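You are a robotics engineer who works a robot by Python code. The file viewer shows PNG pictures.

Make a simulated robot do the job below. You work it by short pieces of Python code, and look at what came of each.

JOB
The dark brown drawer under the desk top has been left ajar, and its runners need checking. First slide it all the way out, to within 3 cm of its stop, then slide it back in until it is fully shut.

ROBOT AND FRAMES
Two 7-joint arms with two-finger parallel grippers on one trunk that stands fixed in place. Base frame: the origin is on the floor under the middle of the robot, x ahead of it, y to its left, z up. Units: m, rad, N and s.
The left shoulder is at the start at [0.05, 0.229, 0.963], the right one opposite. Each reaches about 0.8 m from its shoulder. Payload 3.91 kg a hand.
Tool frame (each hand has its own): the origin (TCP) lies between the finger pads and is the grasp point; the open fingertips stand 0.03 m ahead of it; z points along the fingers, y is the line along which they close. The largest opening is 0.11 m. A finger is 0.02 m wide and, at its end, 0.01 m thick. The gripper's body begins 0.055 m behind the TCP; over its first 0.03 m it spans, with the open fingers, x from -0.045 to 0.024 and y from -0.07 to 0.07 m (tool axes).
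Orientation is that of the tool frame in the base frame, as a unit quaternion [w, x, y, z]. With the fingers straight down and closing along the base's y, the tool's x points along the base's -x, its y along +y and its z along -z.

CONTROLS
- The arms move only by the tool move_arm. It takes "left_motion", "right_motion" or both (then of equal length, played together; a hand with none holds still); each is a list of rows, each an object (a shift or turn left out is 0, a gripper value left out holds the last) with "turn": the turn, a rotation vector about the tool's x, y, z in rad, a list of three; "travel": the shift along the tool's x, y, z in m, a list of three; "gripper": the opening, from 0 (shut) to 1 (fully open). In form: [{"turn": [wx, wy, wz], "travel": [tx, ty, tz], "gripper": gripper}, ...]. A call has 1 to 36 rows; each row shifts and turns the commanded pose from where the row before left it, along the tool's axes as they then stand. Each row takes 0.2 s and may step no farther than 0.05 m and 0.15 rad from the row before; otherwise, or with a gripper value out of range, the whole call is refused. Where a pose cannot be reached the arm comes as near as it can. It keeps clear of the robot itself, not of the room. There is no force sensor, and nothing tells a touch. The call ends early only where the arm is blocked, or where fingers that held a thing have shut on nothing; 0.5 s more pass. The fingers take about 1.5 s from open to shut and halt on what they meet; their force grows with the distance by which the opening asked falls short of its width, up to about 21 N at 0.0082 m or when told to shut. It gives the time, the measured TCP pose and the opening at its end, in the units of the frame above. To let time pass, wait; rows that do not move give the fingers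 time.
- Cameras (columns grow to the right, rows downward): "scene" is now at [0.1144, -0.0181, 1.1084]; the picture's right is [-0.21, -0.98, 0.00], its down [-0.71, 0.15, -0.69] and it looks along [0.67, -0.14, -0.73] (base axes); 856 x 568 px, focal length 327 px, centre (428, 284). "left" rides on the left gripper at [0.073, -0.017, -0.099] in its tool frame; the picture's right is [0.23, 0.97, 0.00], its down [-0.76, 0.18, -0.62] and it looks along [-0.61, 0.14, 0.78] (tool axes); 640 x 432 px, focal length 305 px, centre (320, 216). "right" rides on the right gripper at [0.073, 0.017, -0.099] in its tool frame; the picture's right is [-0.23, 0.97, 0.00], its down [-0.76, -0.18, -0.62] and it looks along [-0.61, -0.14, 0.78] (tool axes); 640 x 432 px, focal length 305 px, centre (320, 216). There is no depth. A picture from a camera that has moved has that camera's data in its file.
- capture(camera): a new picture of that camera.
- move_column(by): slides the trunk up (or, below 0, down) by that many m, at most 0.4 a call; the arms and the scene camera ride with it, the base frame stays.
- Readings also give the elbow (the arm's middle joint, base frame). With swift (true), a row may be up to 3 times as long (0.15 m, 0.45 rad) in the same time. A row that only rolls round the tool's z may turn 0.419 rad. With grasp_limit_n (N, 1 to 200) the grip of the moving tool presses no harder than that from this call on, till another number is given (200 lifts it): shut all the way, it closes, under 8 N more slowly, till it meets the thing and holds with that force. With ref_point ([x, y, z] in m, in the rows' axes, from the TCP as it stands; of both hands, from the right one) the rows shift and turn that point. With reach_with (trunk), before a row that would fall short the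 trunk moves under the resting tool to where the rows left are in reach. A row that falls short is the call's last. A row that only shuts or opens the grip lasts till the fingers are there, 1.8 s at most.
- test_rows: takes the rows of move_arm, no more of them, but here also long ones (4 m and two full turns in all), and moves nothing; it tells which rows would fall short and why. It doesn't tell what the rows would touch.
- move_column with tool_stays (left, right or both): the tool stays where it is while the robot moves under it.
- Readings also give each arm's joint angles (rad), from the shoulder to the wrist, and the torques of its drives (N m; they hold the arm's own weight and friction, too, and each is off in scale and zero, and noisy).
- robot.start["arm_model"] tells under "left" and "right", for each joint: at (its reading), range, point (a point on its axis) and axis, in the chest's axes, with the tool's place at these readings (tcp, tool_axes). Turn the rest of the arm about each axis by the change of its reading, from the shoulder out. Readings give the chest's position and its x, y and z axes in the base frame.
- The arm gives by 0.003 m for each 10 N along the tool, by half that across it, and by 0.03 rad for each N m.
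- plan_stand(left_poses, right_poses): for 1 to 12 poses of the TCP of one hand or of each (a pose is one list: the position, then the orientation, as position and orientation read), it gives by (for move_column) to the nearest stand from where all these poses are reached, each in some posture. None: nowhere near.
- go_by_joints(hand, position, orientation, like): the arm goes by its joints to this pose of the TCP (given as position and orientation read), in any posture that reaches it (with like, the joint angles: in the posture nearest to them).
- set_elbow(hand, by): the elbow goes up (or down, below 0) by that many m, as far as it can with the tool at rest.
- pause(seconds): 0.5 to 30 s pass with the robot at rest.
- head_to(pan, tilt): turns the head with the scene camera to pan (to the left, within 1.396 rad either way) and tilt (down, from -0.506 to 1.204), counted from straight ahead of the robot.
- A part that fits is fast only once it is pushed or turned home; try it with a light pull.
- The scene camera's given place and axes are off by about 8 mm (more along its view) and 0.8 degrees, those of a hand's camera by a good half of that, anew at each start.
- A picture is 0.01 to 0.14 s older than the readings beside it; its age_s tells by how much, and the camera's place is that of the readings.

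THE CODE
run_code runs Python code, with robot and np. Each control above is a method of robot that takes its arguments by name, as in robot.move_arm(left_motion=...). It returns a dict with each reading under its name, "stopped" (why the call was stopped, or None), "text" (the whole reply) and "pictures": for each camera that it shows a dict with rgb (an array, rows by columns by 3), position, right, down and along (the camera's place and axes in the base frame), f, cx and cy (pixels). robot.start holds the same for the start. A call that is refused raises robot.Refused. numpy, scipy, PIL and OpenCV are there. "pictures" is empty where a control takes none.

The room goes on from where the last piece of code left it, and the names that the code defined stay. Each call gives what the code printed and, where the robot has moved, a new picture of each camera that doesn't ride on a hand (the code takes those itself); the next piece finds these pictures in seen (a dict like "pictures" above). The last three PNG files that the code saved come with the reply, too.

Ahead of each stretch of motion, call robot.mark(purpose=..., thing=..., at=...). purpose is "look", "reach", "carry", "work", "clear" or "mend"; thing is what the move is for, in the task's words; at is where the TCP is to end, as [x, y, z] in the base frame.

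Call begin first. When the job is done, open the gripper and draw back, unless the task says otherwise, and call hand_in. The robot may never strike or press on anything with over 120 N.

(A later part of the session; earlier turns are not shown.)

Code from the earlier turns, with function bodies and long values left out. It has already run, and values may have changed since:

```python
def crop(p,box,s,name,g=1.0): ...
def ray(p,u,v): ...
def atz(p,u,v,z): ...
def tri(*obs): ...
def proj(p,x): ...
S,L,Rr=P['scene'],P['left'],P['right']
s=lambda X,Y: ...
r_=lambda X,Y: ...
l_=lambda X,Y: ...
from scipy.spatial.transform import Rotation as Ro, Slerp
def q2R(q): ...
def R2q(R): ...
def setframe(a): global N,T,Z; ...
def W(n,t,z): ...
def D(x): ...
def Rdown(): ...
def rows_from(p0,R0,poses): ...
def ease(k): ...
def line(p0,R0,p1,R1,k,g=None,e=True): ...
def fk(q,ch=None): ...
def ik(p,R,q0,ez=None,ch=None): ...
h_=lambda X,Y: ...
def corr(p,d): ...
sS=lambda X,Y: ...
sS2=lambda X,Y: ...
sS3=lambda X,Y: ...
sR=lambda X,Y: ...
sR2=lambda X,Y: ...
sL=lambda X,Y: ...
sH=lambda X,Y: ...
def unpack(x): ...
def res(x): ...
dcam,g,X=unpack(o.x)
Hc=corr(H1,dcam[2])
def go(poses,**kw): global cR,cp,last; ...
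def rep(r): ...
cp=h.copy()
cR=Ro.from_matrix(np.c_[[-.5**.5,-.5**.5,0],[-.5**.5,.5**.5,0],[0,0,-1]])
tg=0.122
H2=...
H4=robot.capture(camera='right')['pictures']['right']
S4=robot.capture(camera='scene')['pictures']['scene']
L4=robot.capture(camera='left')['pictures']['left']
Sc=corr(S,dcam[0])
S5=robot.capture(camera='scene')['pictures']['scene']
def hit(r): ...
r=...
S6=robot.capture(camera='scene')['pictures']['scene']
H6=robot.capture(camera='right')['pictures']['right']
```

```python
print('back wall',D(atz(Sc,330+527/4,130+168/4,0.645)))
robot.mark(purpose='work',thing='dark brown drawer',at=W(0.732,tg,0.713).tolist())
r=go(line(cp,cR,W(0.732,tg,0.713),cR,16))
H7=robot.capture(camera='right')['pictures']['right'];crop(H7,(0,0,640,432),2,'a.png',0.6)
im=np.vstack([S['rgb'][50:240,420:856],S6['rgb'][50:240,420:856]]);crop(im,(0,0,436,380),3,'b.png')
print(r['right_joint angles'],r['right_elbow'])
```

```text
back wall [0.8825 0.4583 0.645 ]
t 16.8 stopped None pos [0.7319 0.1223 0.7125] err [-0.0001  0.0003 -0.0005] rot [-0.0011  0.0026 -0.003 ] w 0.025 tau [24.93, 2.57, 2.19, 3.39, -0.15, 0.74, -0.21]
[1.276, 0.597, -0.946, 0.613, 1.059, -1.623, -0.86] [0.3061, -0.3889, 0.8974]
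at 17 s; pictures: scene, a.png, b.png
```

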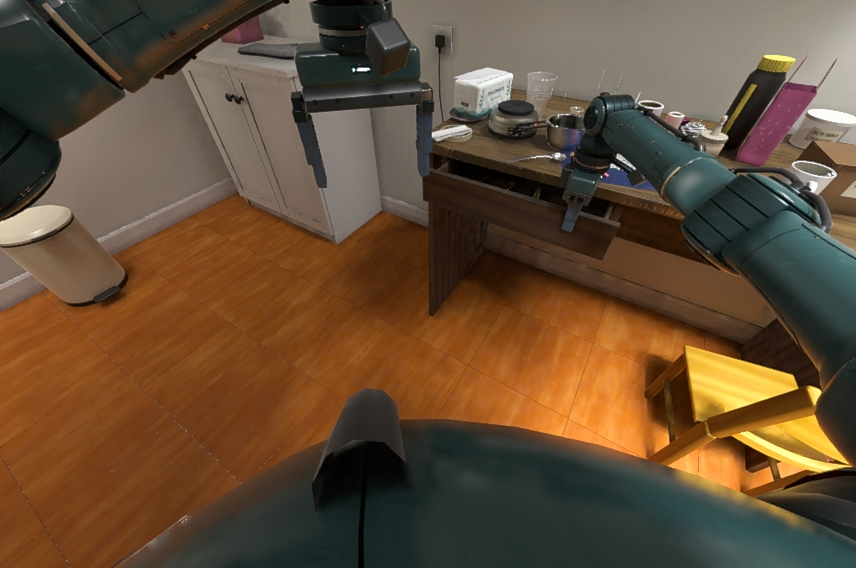

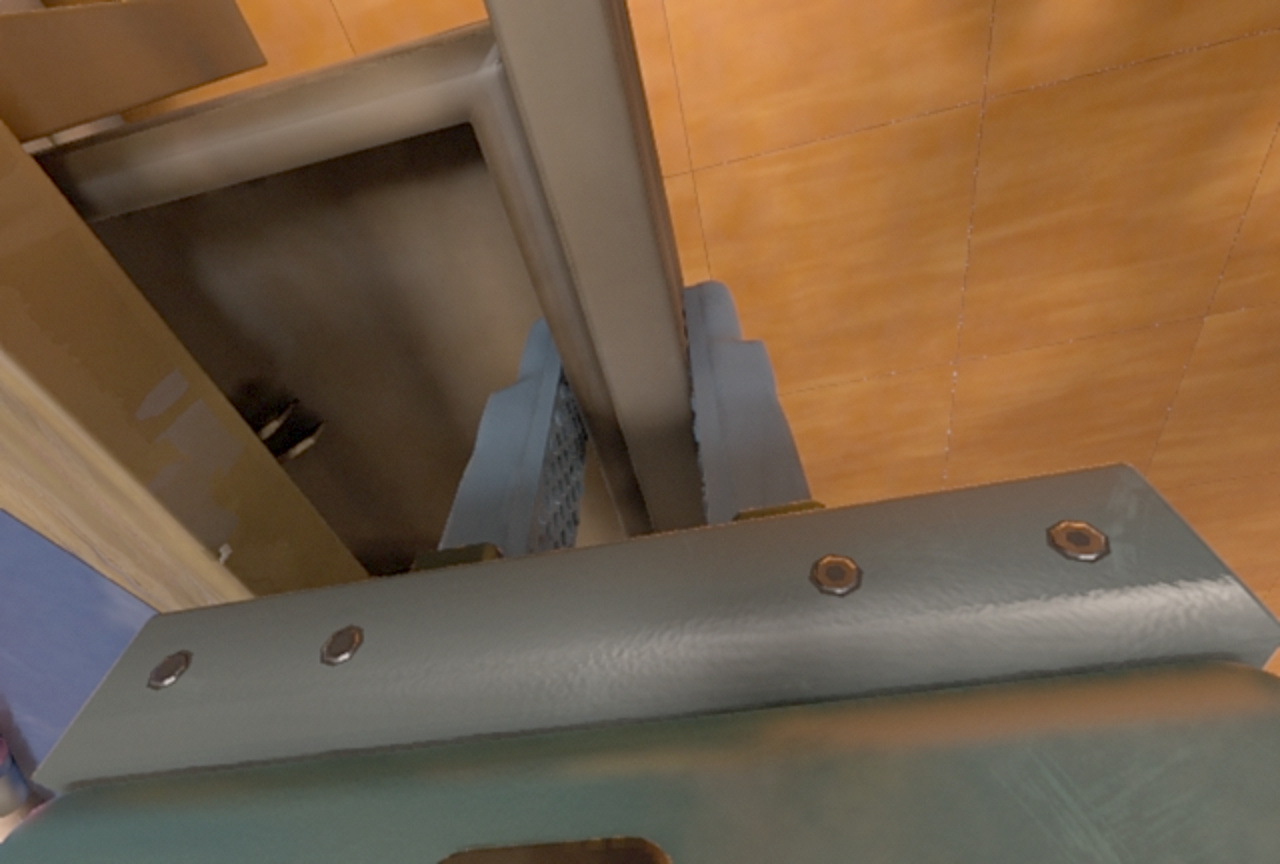

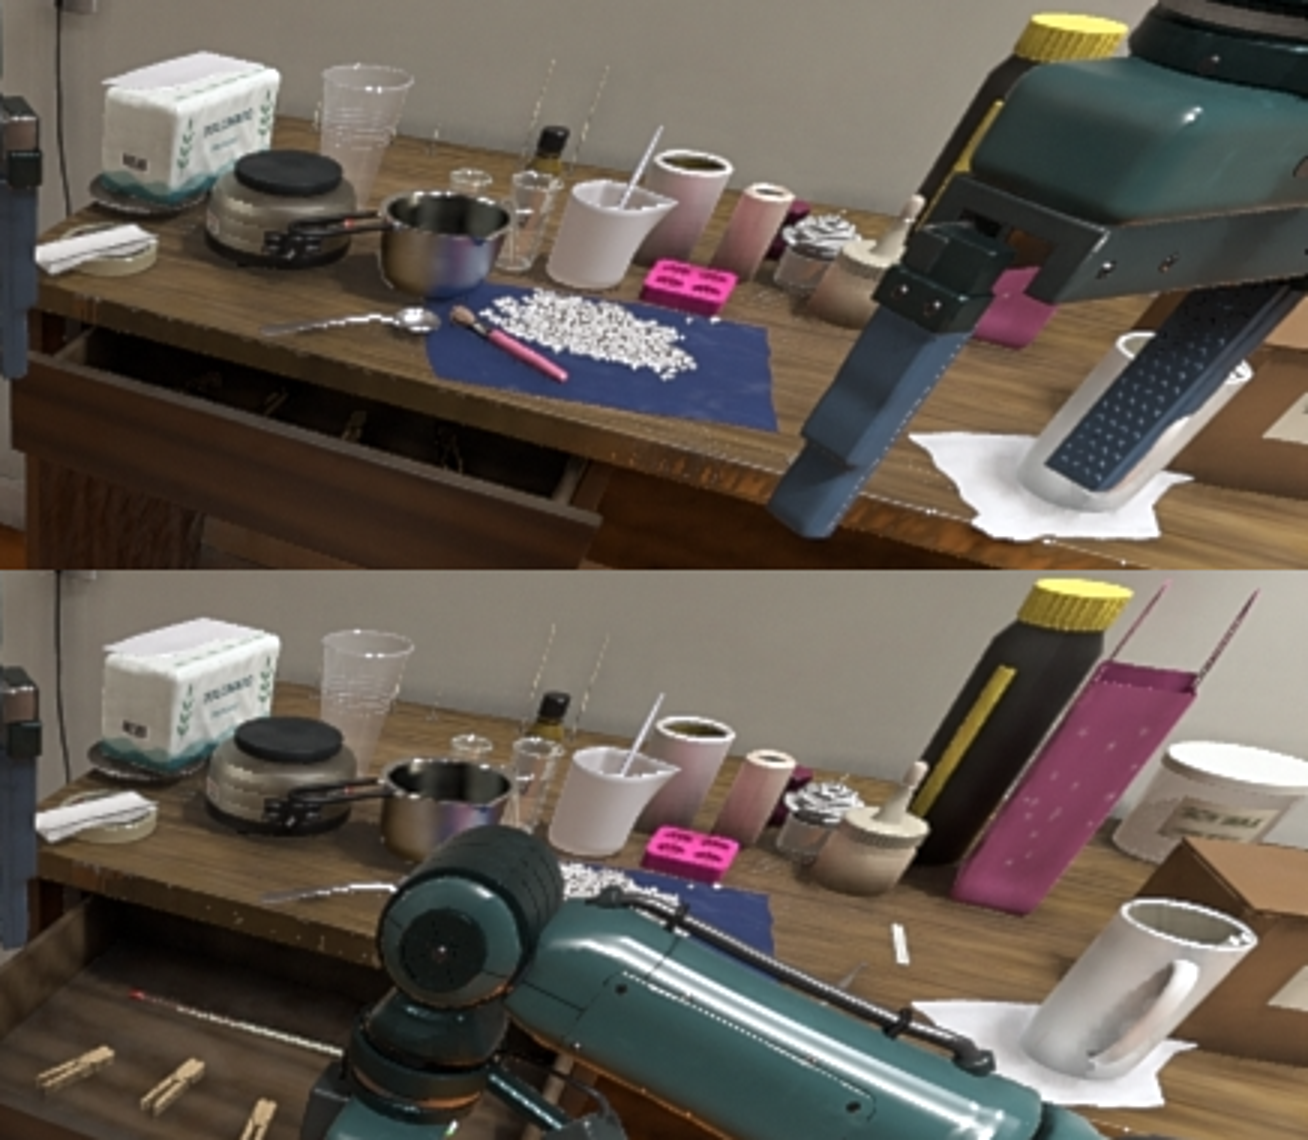

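```python
H2c,H7c=corr(H2,dcam[2]),corr(H7,dcam[2])
x,e=tri((Hc,100+416/5,72/5),(corr(Rr,dcam[2]),220+350/6,160+522/6),(H2c,140.5,28),(H7c,133,31.5));print('carcass',D(x),e)
def Rt(th): return Ro.from_rotvec(-T*np.radians(th))*Rdown()
print(D(Rt(50).apply([0,0,1])))
def tip(n,z,th,g): 
    R=Rt(th); return (W(n,tg,z)-R.apply([0,0,.03]),R,g)
rel=[(cp,cR,0.41)]
arc=[tip(.732,.692,0,.41),tip(.732,.710,0,.41),tip(.731,.730,3,.41),tip(.723,.744,10,0.2),tip(.705,.747,18,0),tip(.687,.736,26,0),tip(.678,.715,34,0),tip(.679,.693,42,0),tip(.688,.679,48,0),tip(.699,.675,50,0)]
push=[tip(n,.675,50,0) for n in [.708,.716,.727,.740,.753,.765,.775,.782,.785]]
print(robot.test_rows(right_motion=rows_from(cp,cR,rel+arc+push+[tip(.815,.675,50,0)]))['text'])
```

```text
carcass [0.8131 0.0521 0.6284] [0.0008, 0.0003, 0.0006, 0.0005]
[ 0.766   0.     -0.6428]
every row is in reach
at 17 s; pictures: scene
```

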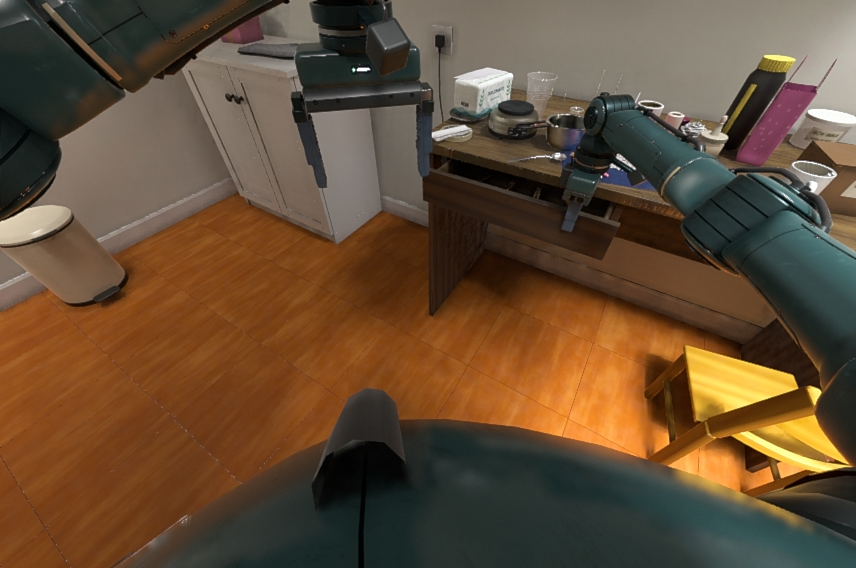

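```python
robot.mark(purpose='reach',thing='dark brown drawer',at=arc[-1][0].tolist())
r=go(rel)
r=go(arc)
if not r['stopped'] and np.linalg.norm(np.array(r['right_position'])-cp)<0.004:
    robot.mark(purpose='work',thing='dark brown drawer',at=tip(.795,.675,50,0)[0].tolist())
    r=go([tip(.699+(.790-.699)*u,.675,50,0) for u in ease(11)])
H8=robot.capture(camera='right')['pictures']['right'];crop(H8,(0,0,640,432),2,'a.png',0.6)
S8=robot.capture(camera='scene')['pictures']['scene'];crop(S8,(410,130,650,280),5,'b.png',0.55)
L8=robot.capture(camera='left')['pictures']['left'];crop(L8,(0,70,260,330),4,'c.png',0.55)
```

```text
t 17.6 stopped None pos [0.7319 0.123  0.7124] err [-0.0001  0.001  -0.0006] rot [-0.0026 -0.0011 -0.003 ] w 0.0447 tau [23.99, 2.72, 2.03, 3.3, 0.12, -0.1, -0.11]
t 20.1 stopped None pos [0.675  0.1221 0.695 ] err [-0.001   0.0001  0.0007] rot [-0.0034 -0.0048  0.0004] w 0.0 tau [18.44, 4.11, 4.15, 2.06, -0.82, -0.16, -0.21]
t 22.5 stopped None pos [0.7635 0.1227 0.6946] err [-0.0035  0.0007  0.0003] rot [-0.0033  0.0029 -0.0032] w 0.0 tau [24.16, 3.78, 4.91, 1.2, -1.73, 1.41, -0.28]
at 23 s; pictures: scene, a.png, b.png, c.png
```

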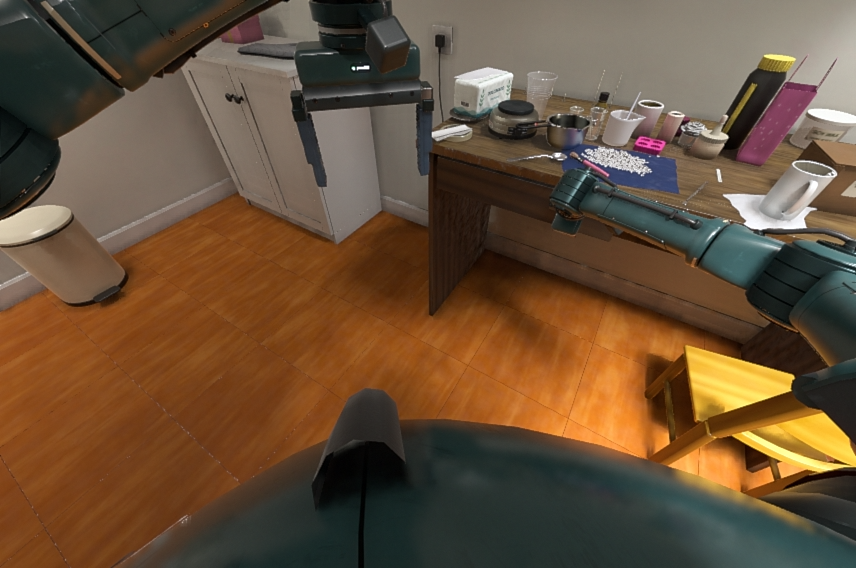

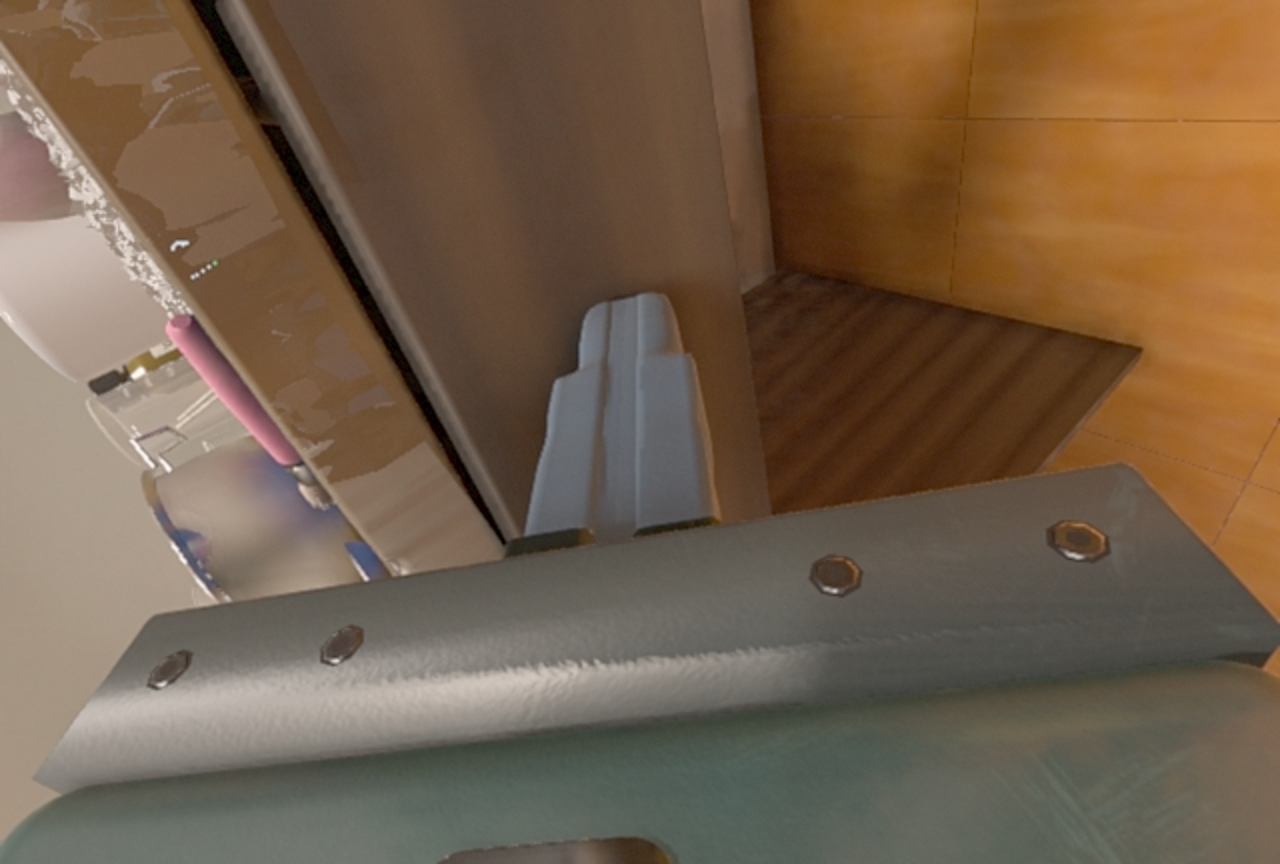

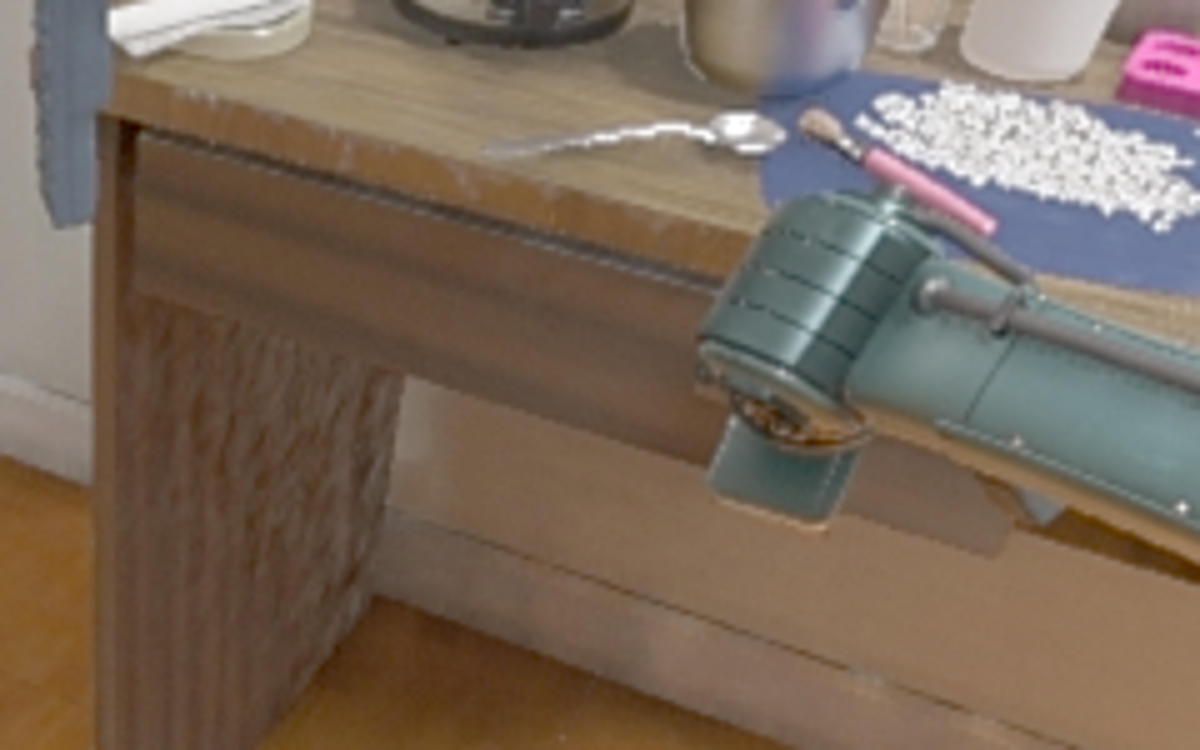

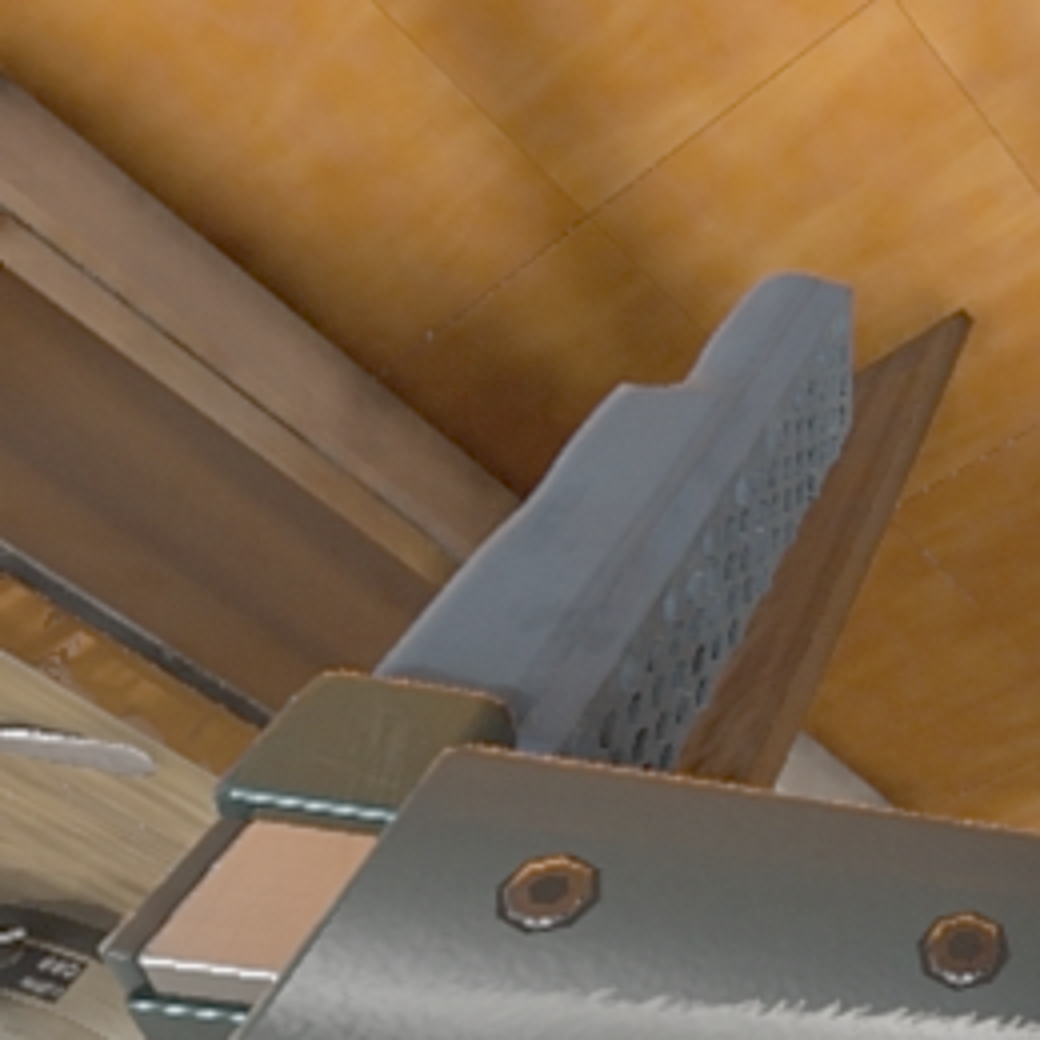

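```python
H8c=corr(H8,dcam[2])
print('top front',D(atz(H8c,240/2,0,0.7181)),'bottom',D(atz(H8c,699/2,0,0.6306)),D(atz(H8c,771/2,512/2,0.6306)),'desk bottom',D(atz(H8c,190/2,0,0.7217)))
r=go([tip(.7925,.675,50,0),tip(.7945,.675,50,0)])
H9=robot.capture(camera='right')['pictures']['right']
crop(np.hstack([H8['rgb'][0:290,60:400],H9['rgb'][0:290,60:400]]),(0,0,680,290),2,'a.png',0.55)
```

```text
top front [0.8085 0.0442 0.7181] bottom [0.7991 0.0636 0.6306] [0.7989 0.2289 0.6306] desk bottom [0.8271 0.0414 0.7217]
t 23.3 stopped None pos [0.7637 0.1228 0.6948] err [-0.0078  0.0008  0.0005] rot [-0.0053  0.0096 -0.0021] w 0.0 tau [27.88, 5.36, 5.73, -0.69, -3.24, 2.66, -0.35]
at 23 s; pictures: scene, a.png
```

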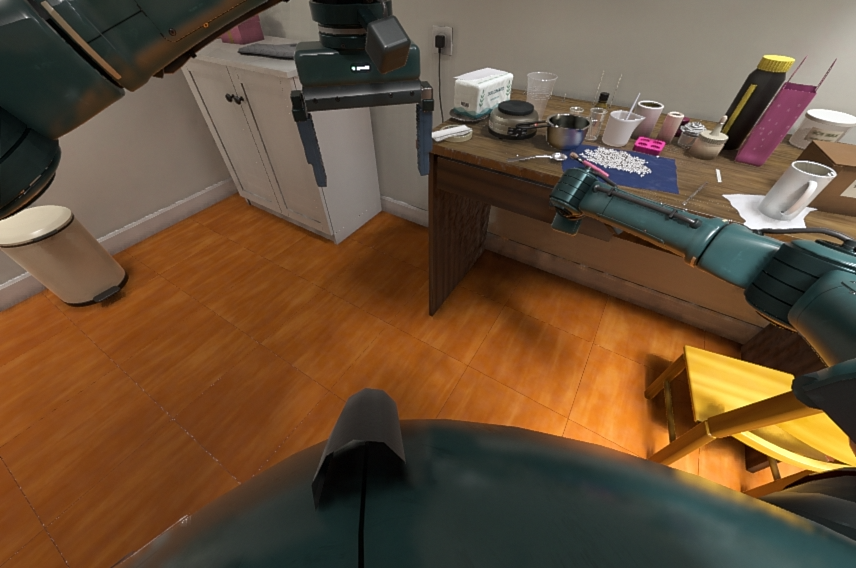

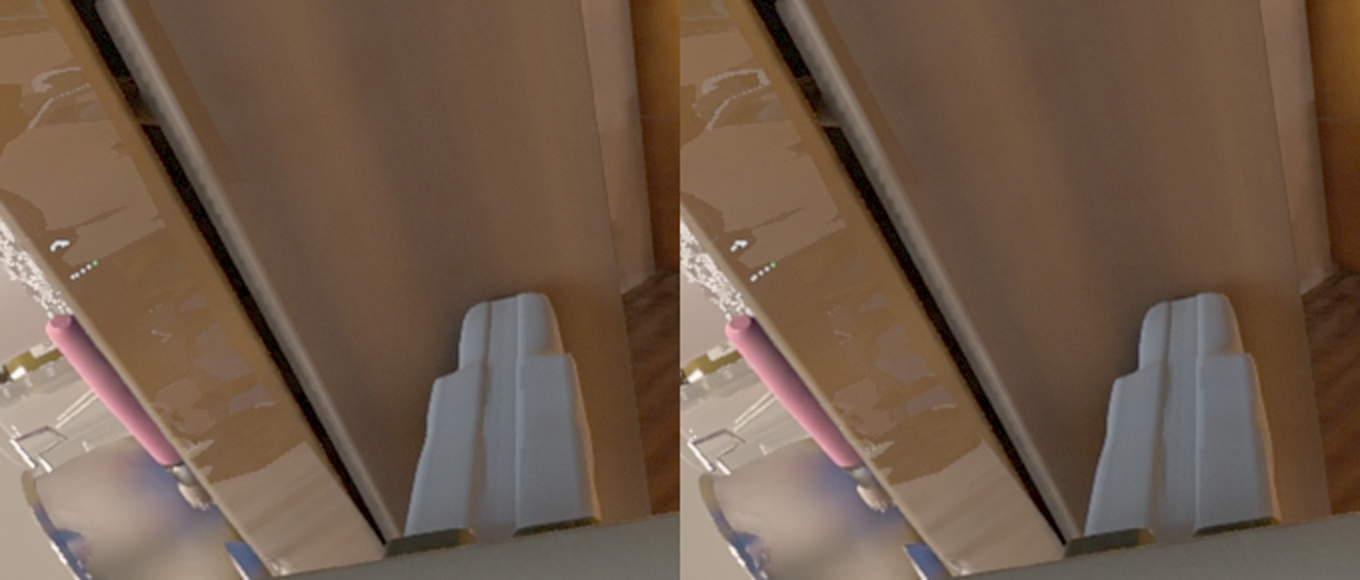

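```python
q=np.array(r['right_joint angles']);x,Rq,PP,AA=fk(q)
dt=np.array(r['right_joint torques'])-np.array([24.16,3.78,4.91,1.2,-1.73,1.41,-0.28])
for name,off in [('tip',[0,-.01,.03]),('step',[0,-.02,0]),('body',[0,-.07,-.055])]:
    c=x+Rq.apply(off);J=np.array([np.cross(AA[i],c-PP[i]) for i in range(7)])
    F,rs,_,_=np.linalg.lstsq(J,dt,rcond=None);print(name,D(c),D(F),rs)
def lineNZ(obs):
    A=[];b=[]
    for p,u,v in obs:
        o,d=ray(p,u,v);o=D(o)[[0,2]];d=D(d)[[0,2]];m=np.array([-d[1],d[0]])/np.linalg.norm(d);A.append(m);b.append(m@o)
    s_,_,_,_=np.linalg.lstsq(np.array(A),np.array(b),rcond=None);return s_,np.array(A)@s_-b
print('desk bottom edge',lineNZ([(H8c,95,0),(H8c,252,273),(H7c,10,72),(H7c,185,288),(Hc,100+152/5,0),(Hc,270,275)]))
print('desk top edge',lineNZ([(H8c,0,22),(H8c,196,288),(H7c,0,176),(H7c,127,299),(Hc,100+42/5,0),(Hc,260,277)]))
print('panel rear top earlier',lineNZ([(H2c,244,0),(H2c,327,266),(Hc,100+762/5,0),(Hc,100+1165/5,265),(corr(Rr,dcam[2]),220+385/6,160+560/6),(corr(Rr,dcam[2]),220+590/6,160+648/6)]))
L8c=corr(L8,dcam[1])
print('front top now',lineNZ([(H8c,120,0),(H8c,261,268),(L8c,0,70+538/4),(L8c,272/4,70+712/4)]))
print('front bottom now',D(atz(L8c,0,70+265/4,.6306)),D(atz(L8c,432/4,70+592/4,.6306)))
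crop(H9,(70,0,200,110),8,'a.png',0.45)
```

```text
tip [0.7947 0.1229 0.6839] [13.8674  4.4788 -0.6138] [0.998]
step [0.7784 0.1231 0.711 ] [14.4684  4.9424 -0.2709] [1.1309]
body [0.7691 0.1235 0.7847] [14.5893  5.2192  1.5708] [2.1937]
desk bottom edge (array([0.7979, 0.7254]), array([-0.001 ,  0.0006,  0.0004,  0.0008, -0.0006, -0.0003]))
desk top edge (array([0.7958, 0.749 ]), array([ 0.0003, -0.0005,  0.0002,  0.0004, -0.0006,  0.0002]))
panel rear top earlier (array([0.7386, 0.716 ]), array([-0.0008, -0.0015,  0.001 ,  0.0013,  0.0003, -0.0002]))
front top now (array([0.7843, 0.7229]), array([-0.0003,  0.0003,  0.0001, -0.0001]))
front bottom now [0.7937 0.1653 0.6306] [0.7961 0.3366 0.6306]
at 23 s; pictures: a.png
```

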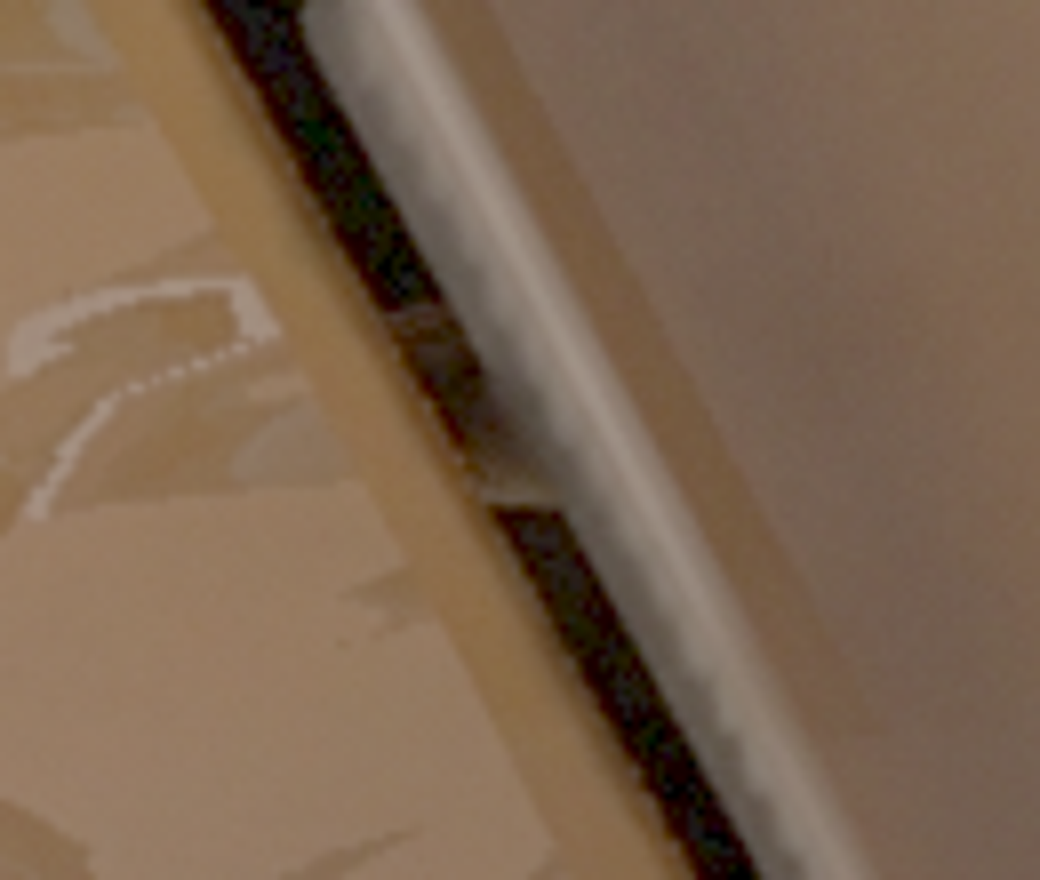

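```python
us=ease(9)
poses=[tip(.7945-.135*u,.675+.07*u*u,50,0 if i<2 else 1.0) for i,u in enumerate(us)]
robot.mark(purpose='clear',thing='dark brown drawer',at=poses[-1][0].tolist())
r=go(poses)
H10=robot.capture(camera='right')['pictures']['right'];crop(H10,(0,0,640,432),2,'a.png',0.6)
S10=robot.capture(camera='scene')['pictures']['scene'];crop(S10,(410,130,650,280),5,'b.png',0.55)
L10=robot.capture(camera='left')['pictures']['left'];crop(L10,(0,70,260,330),4,'c.png',0.55)
```

```text
t 25.3 stopped None pos [0.637  0.1222 0.7629] err [ 0.0005  0.0002 -0.0014] rot [-0.0004 -0.0021  0.0019] w 0.1097 tau [17.95, 3.13, 4.38, 1.83, -0.72, -0.11, -0.18]
at 25 s; pictures: scene, a.png, b.png, c.png
```

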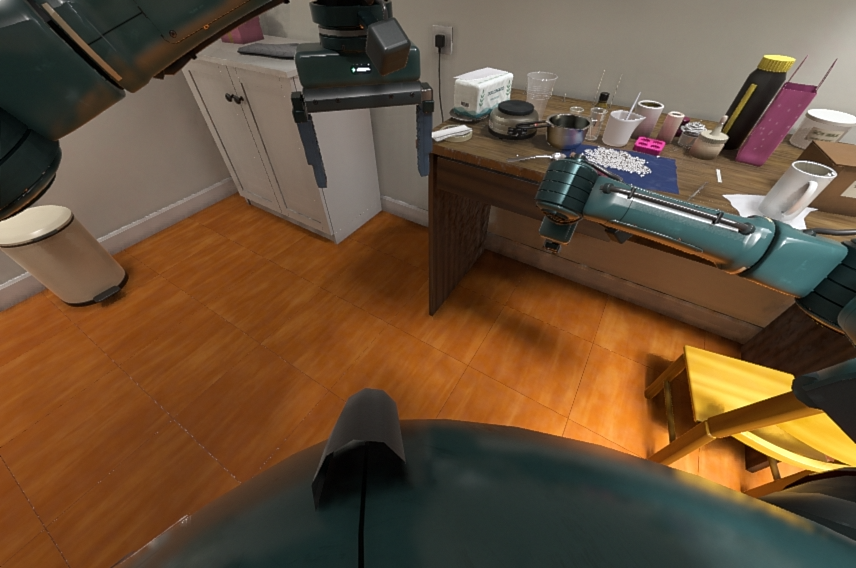

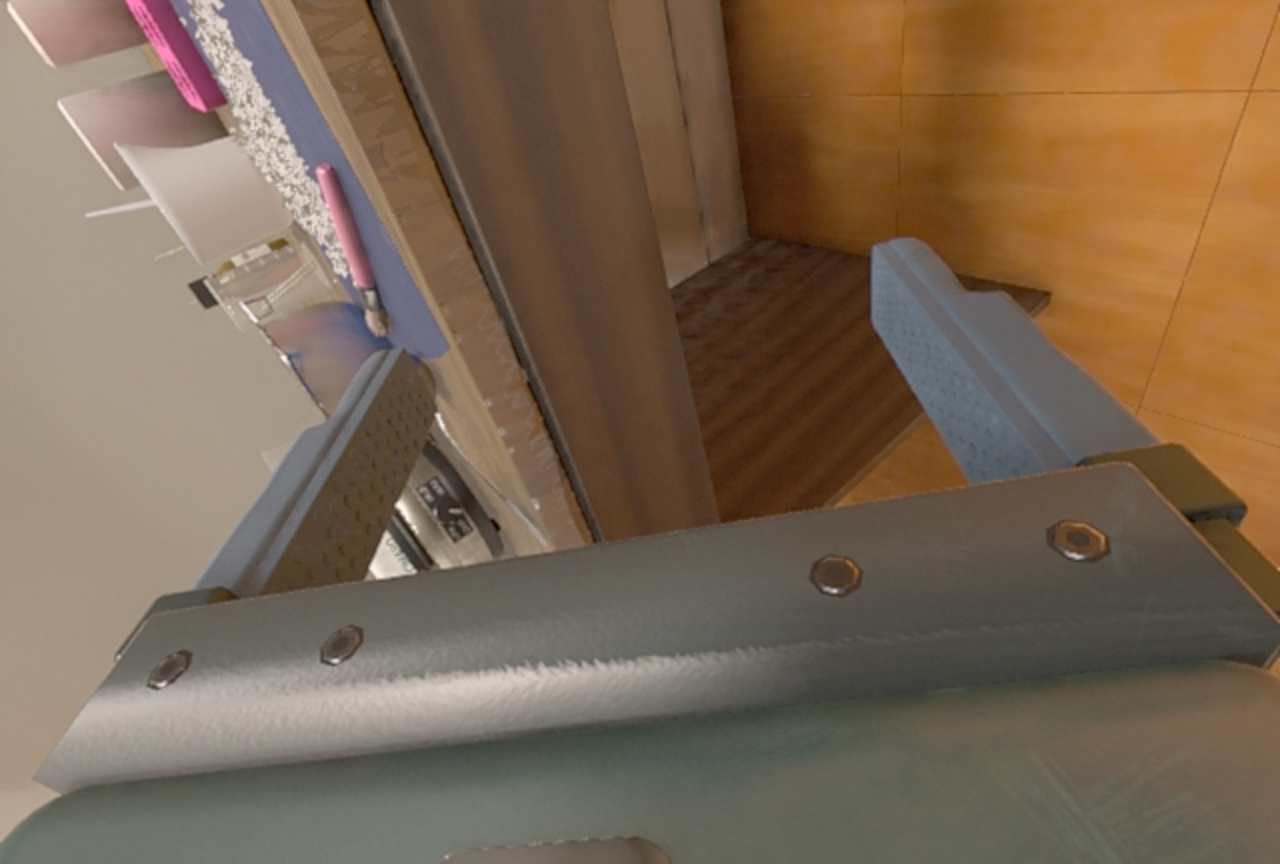

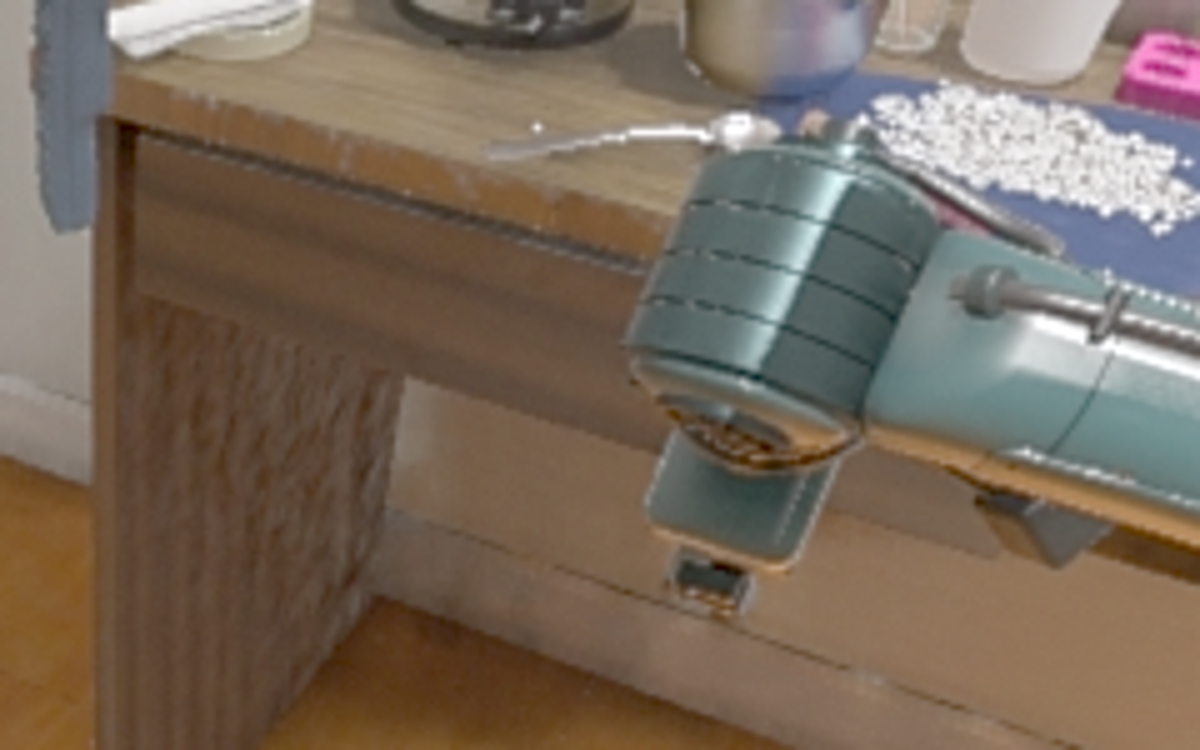

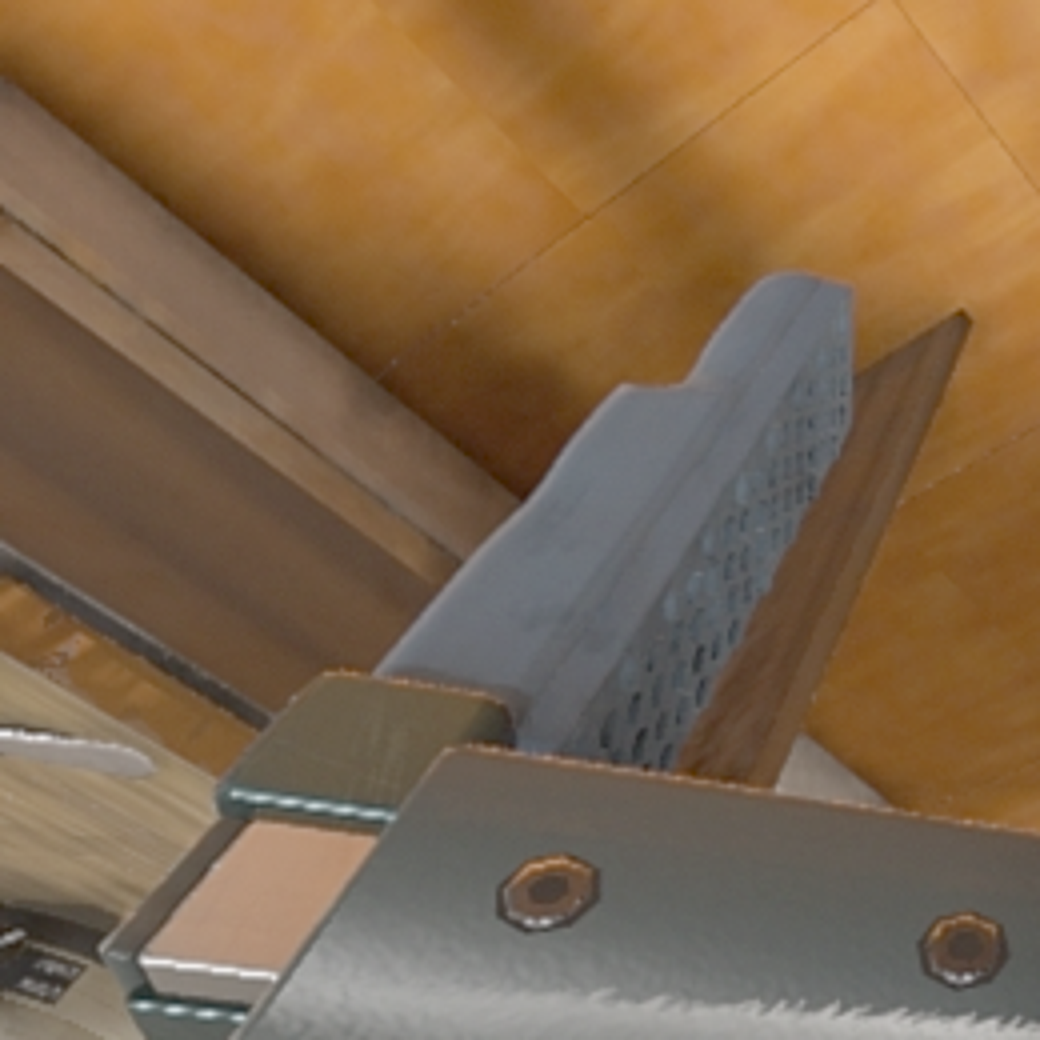

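Request:
hand_in()

```text
Handed in.
```

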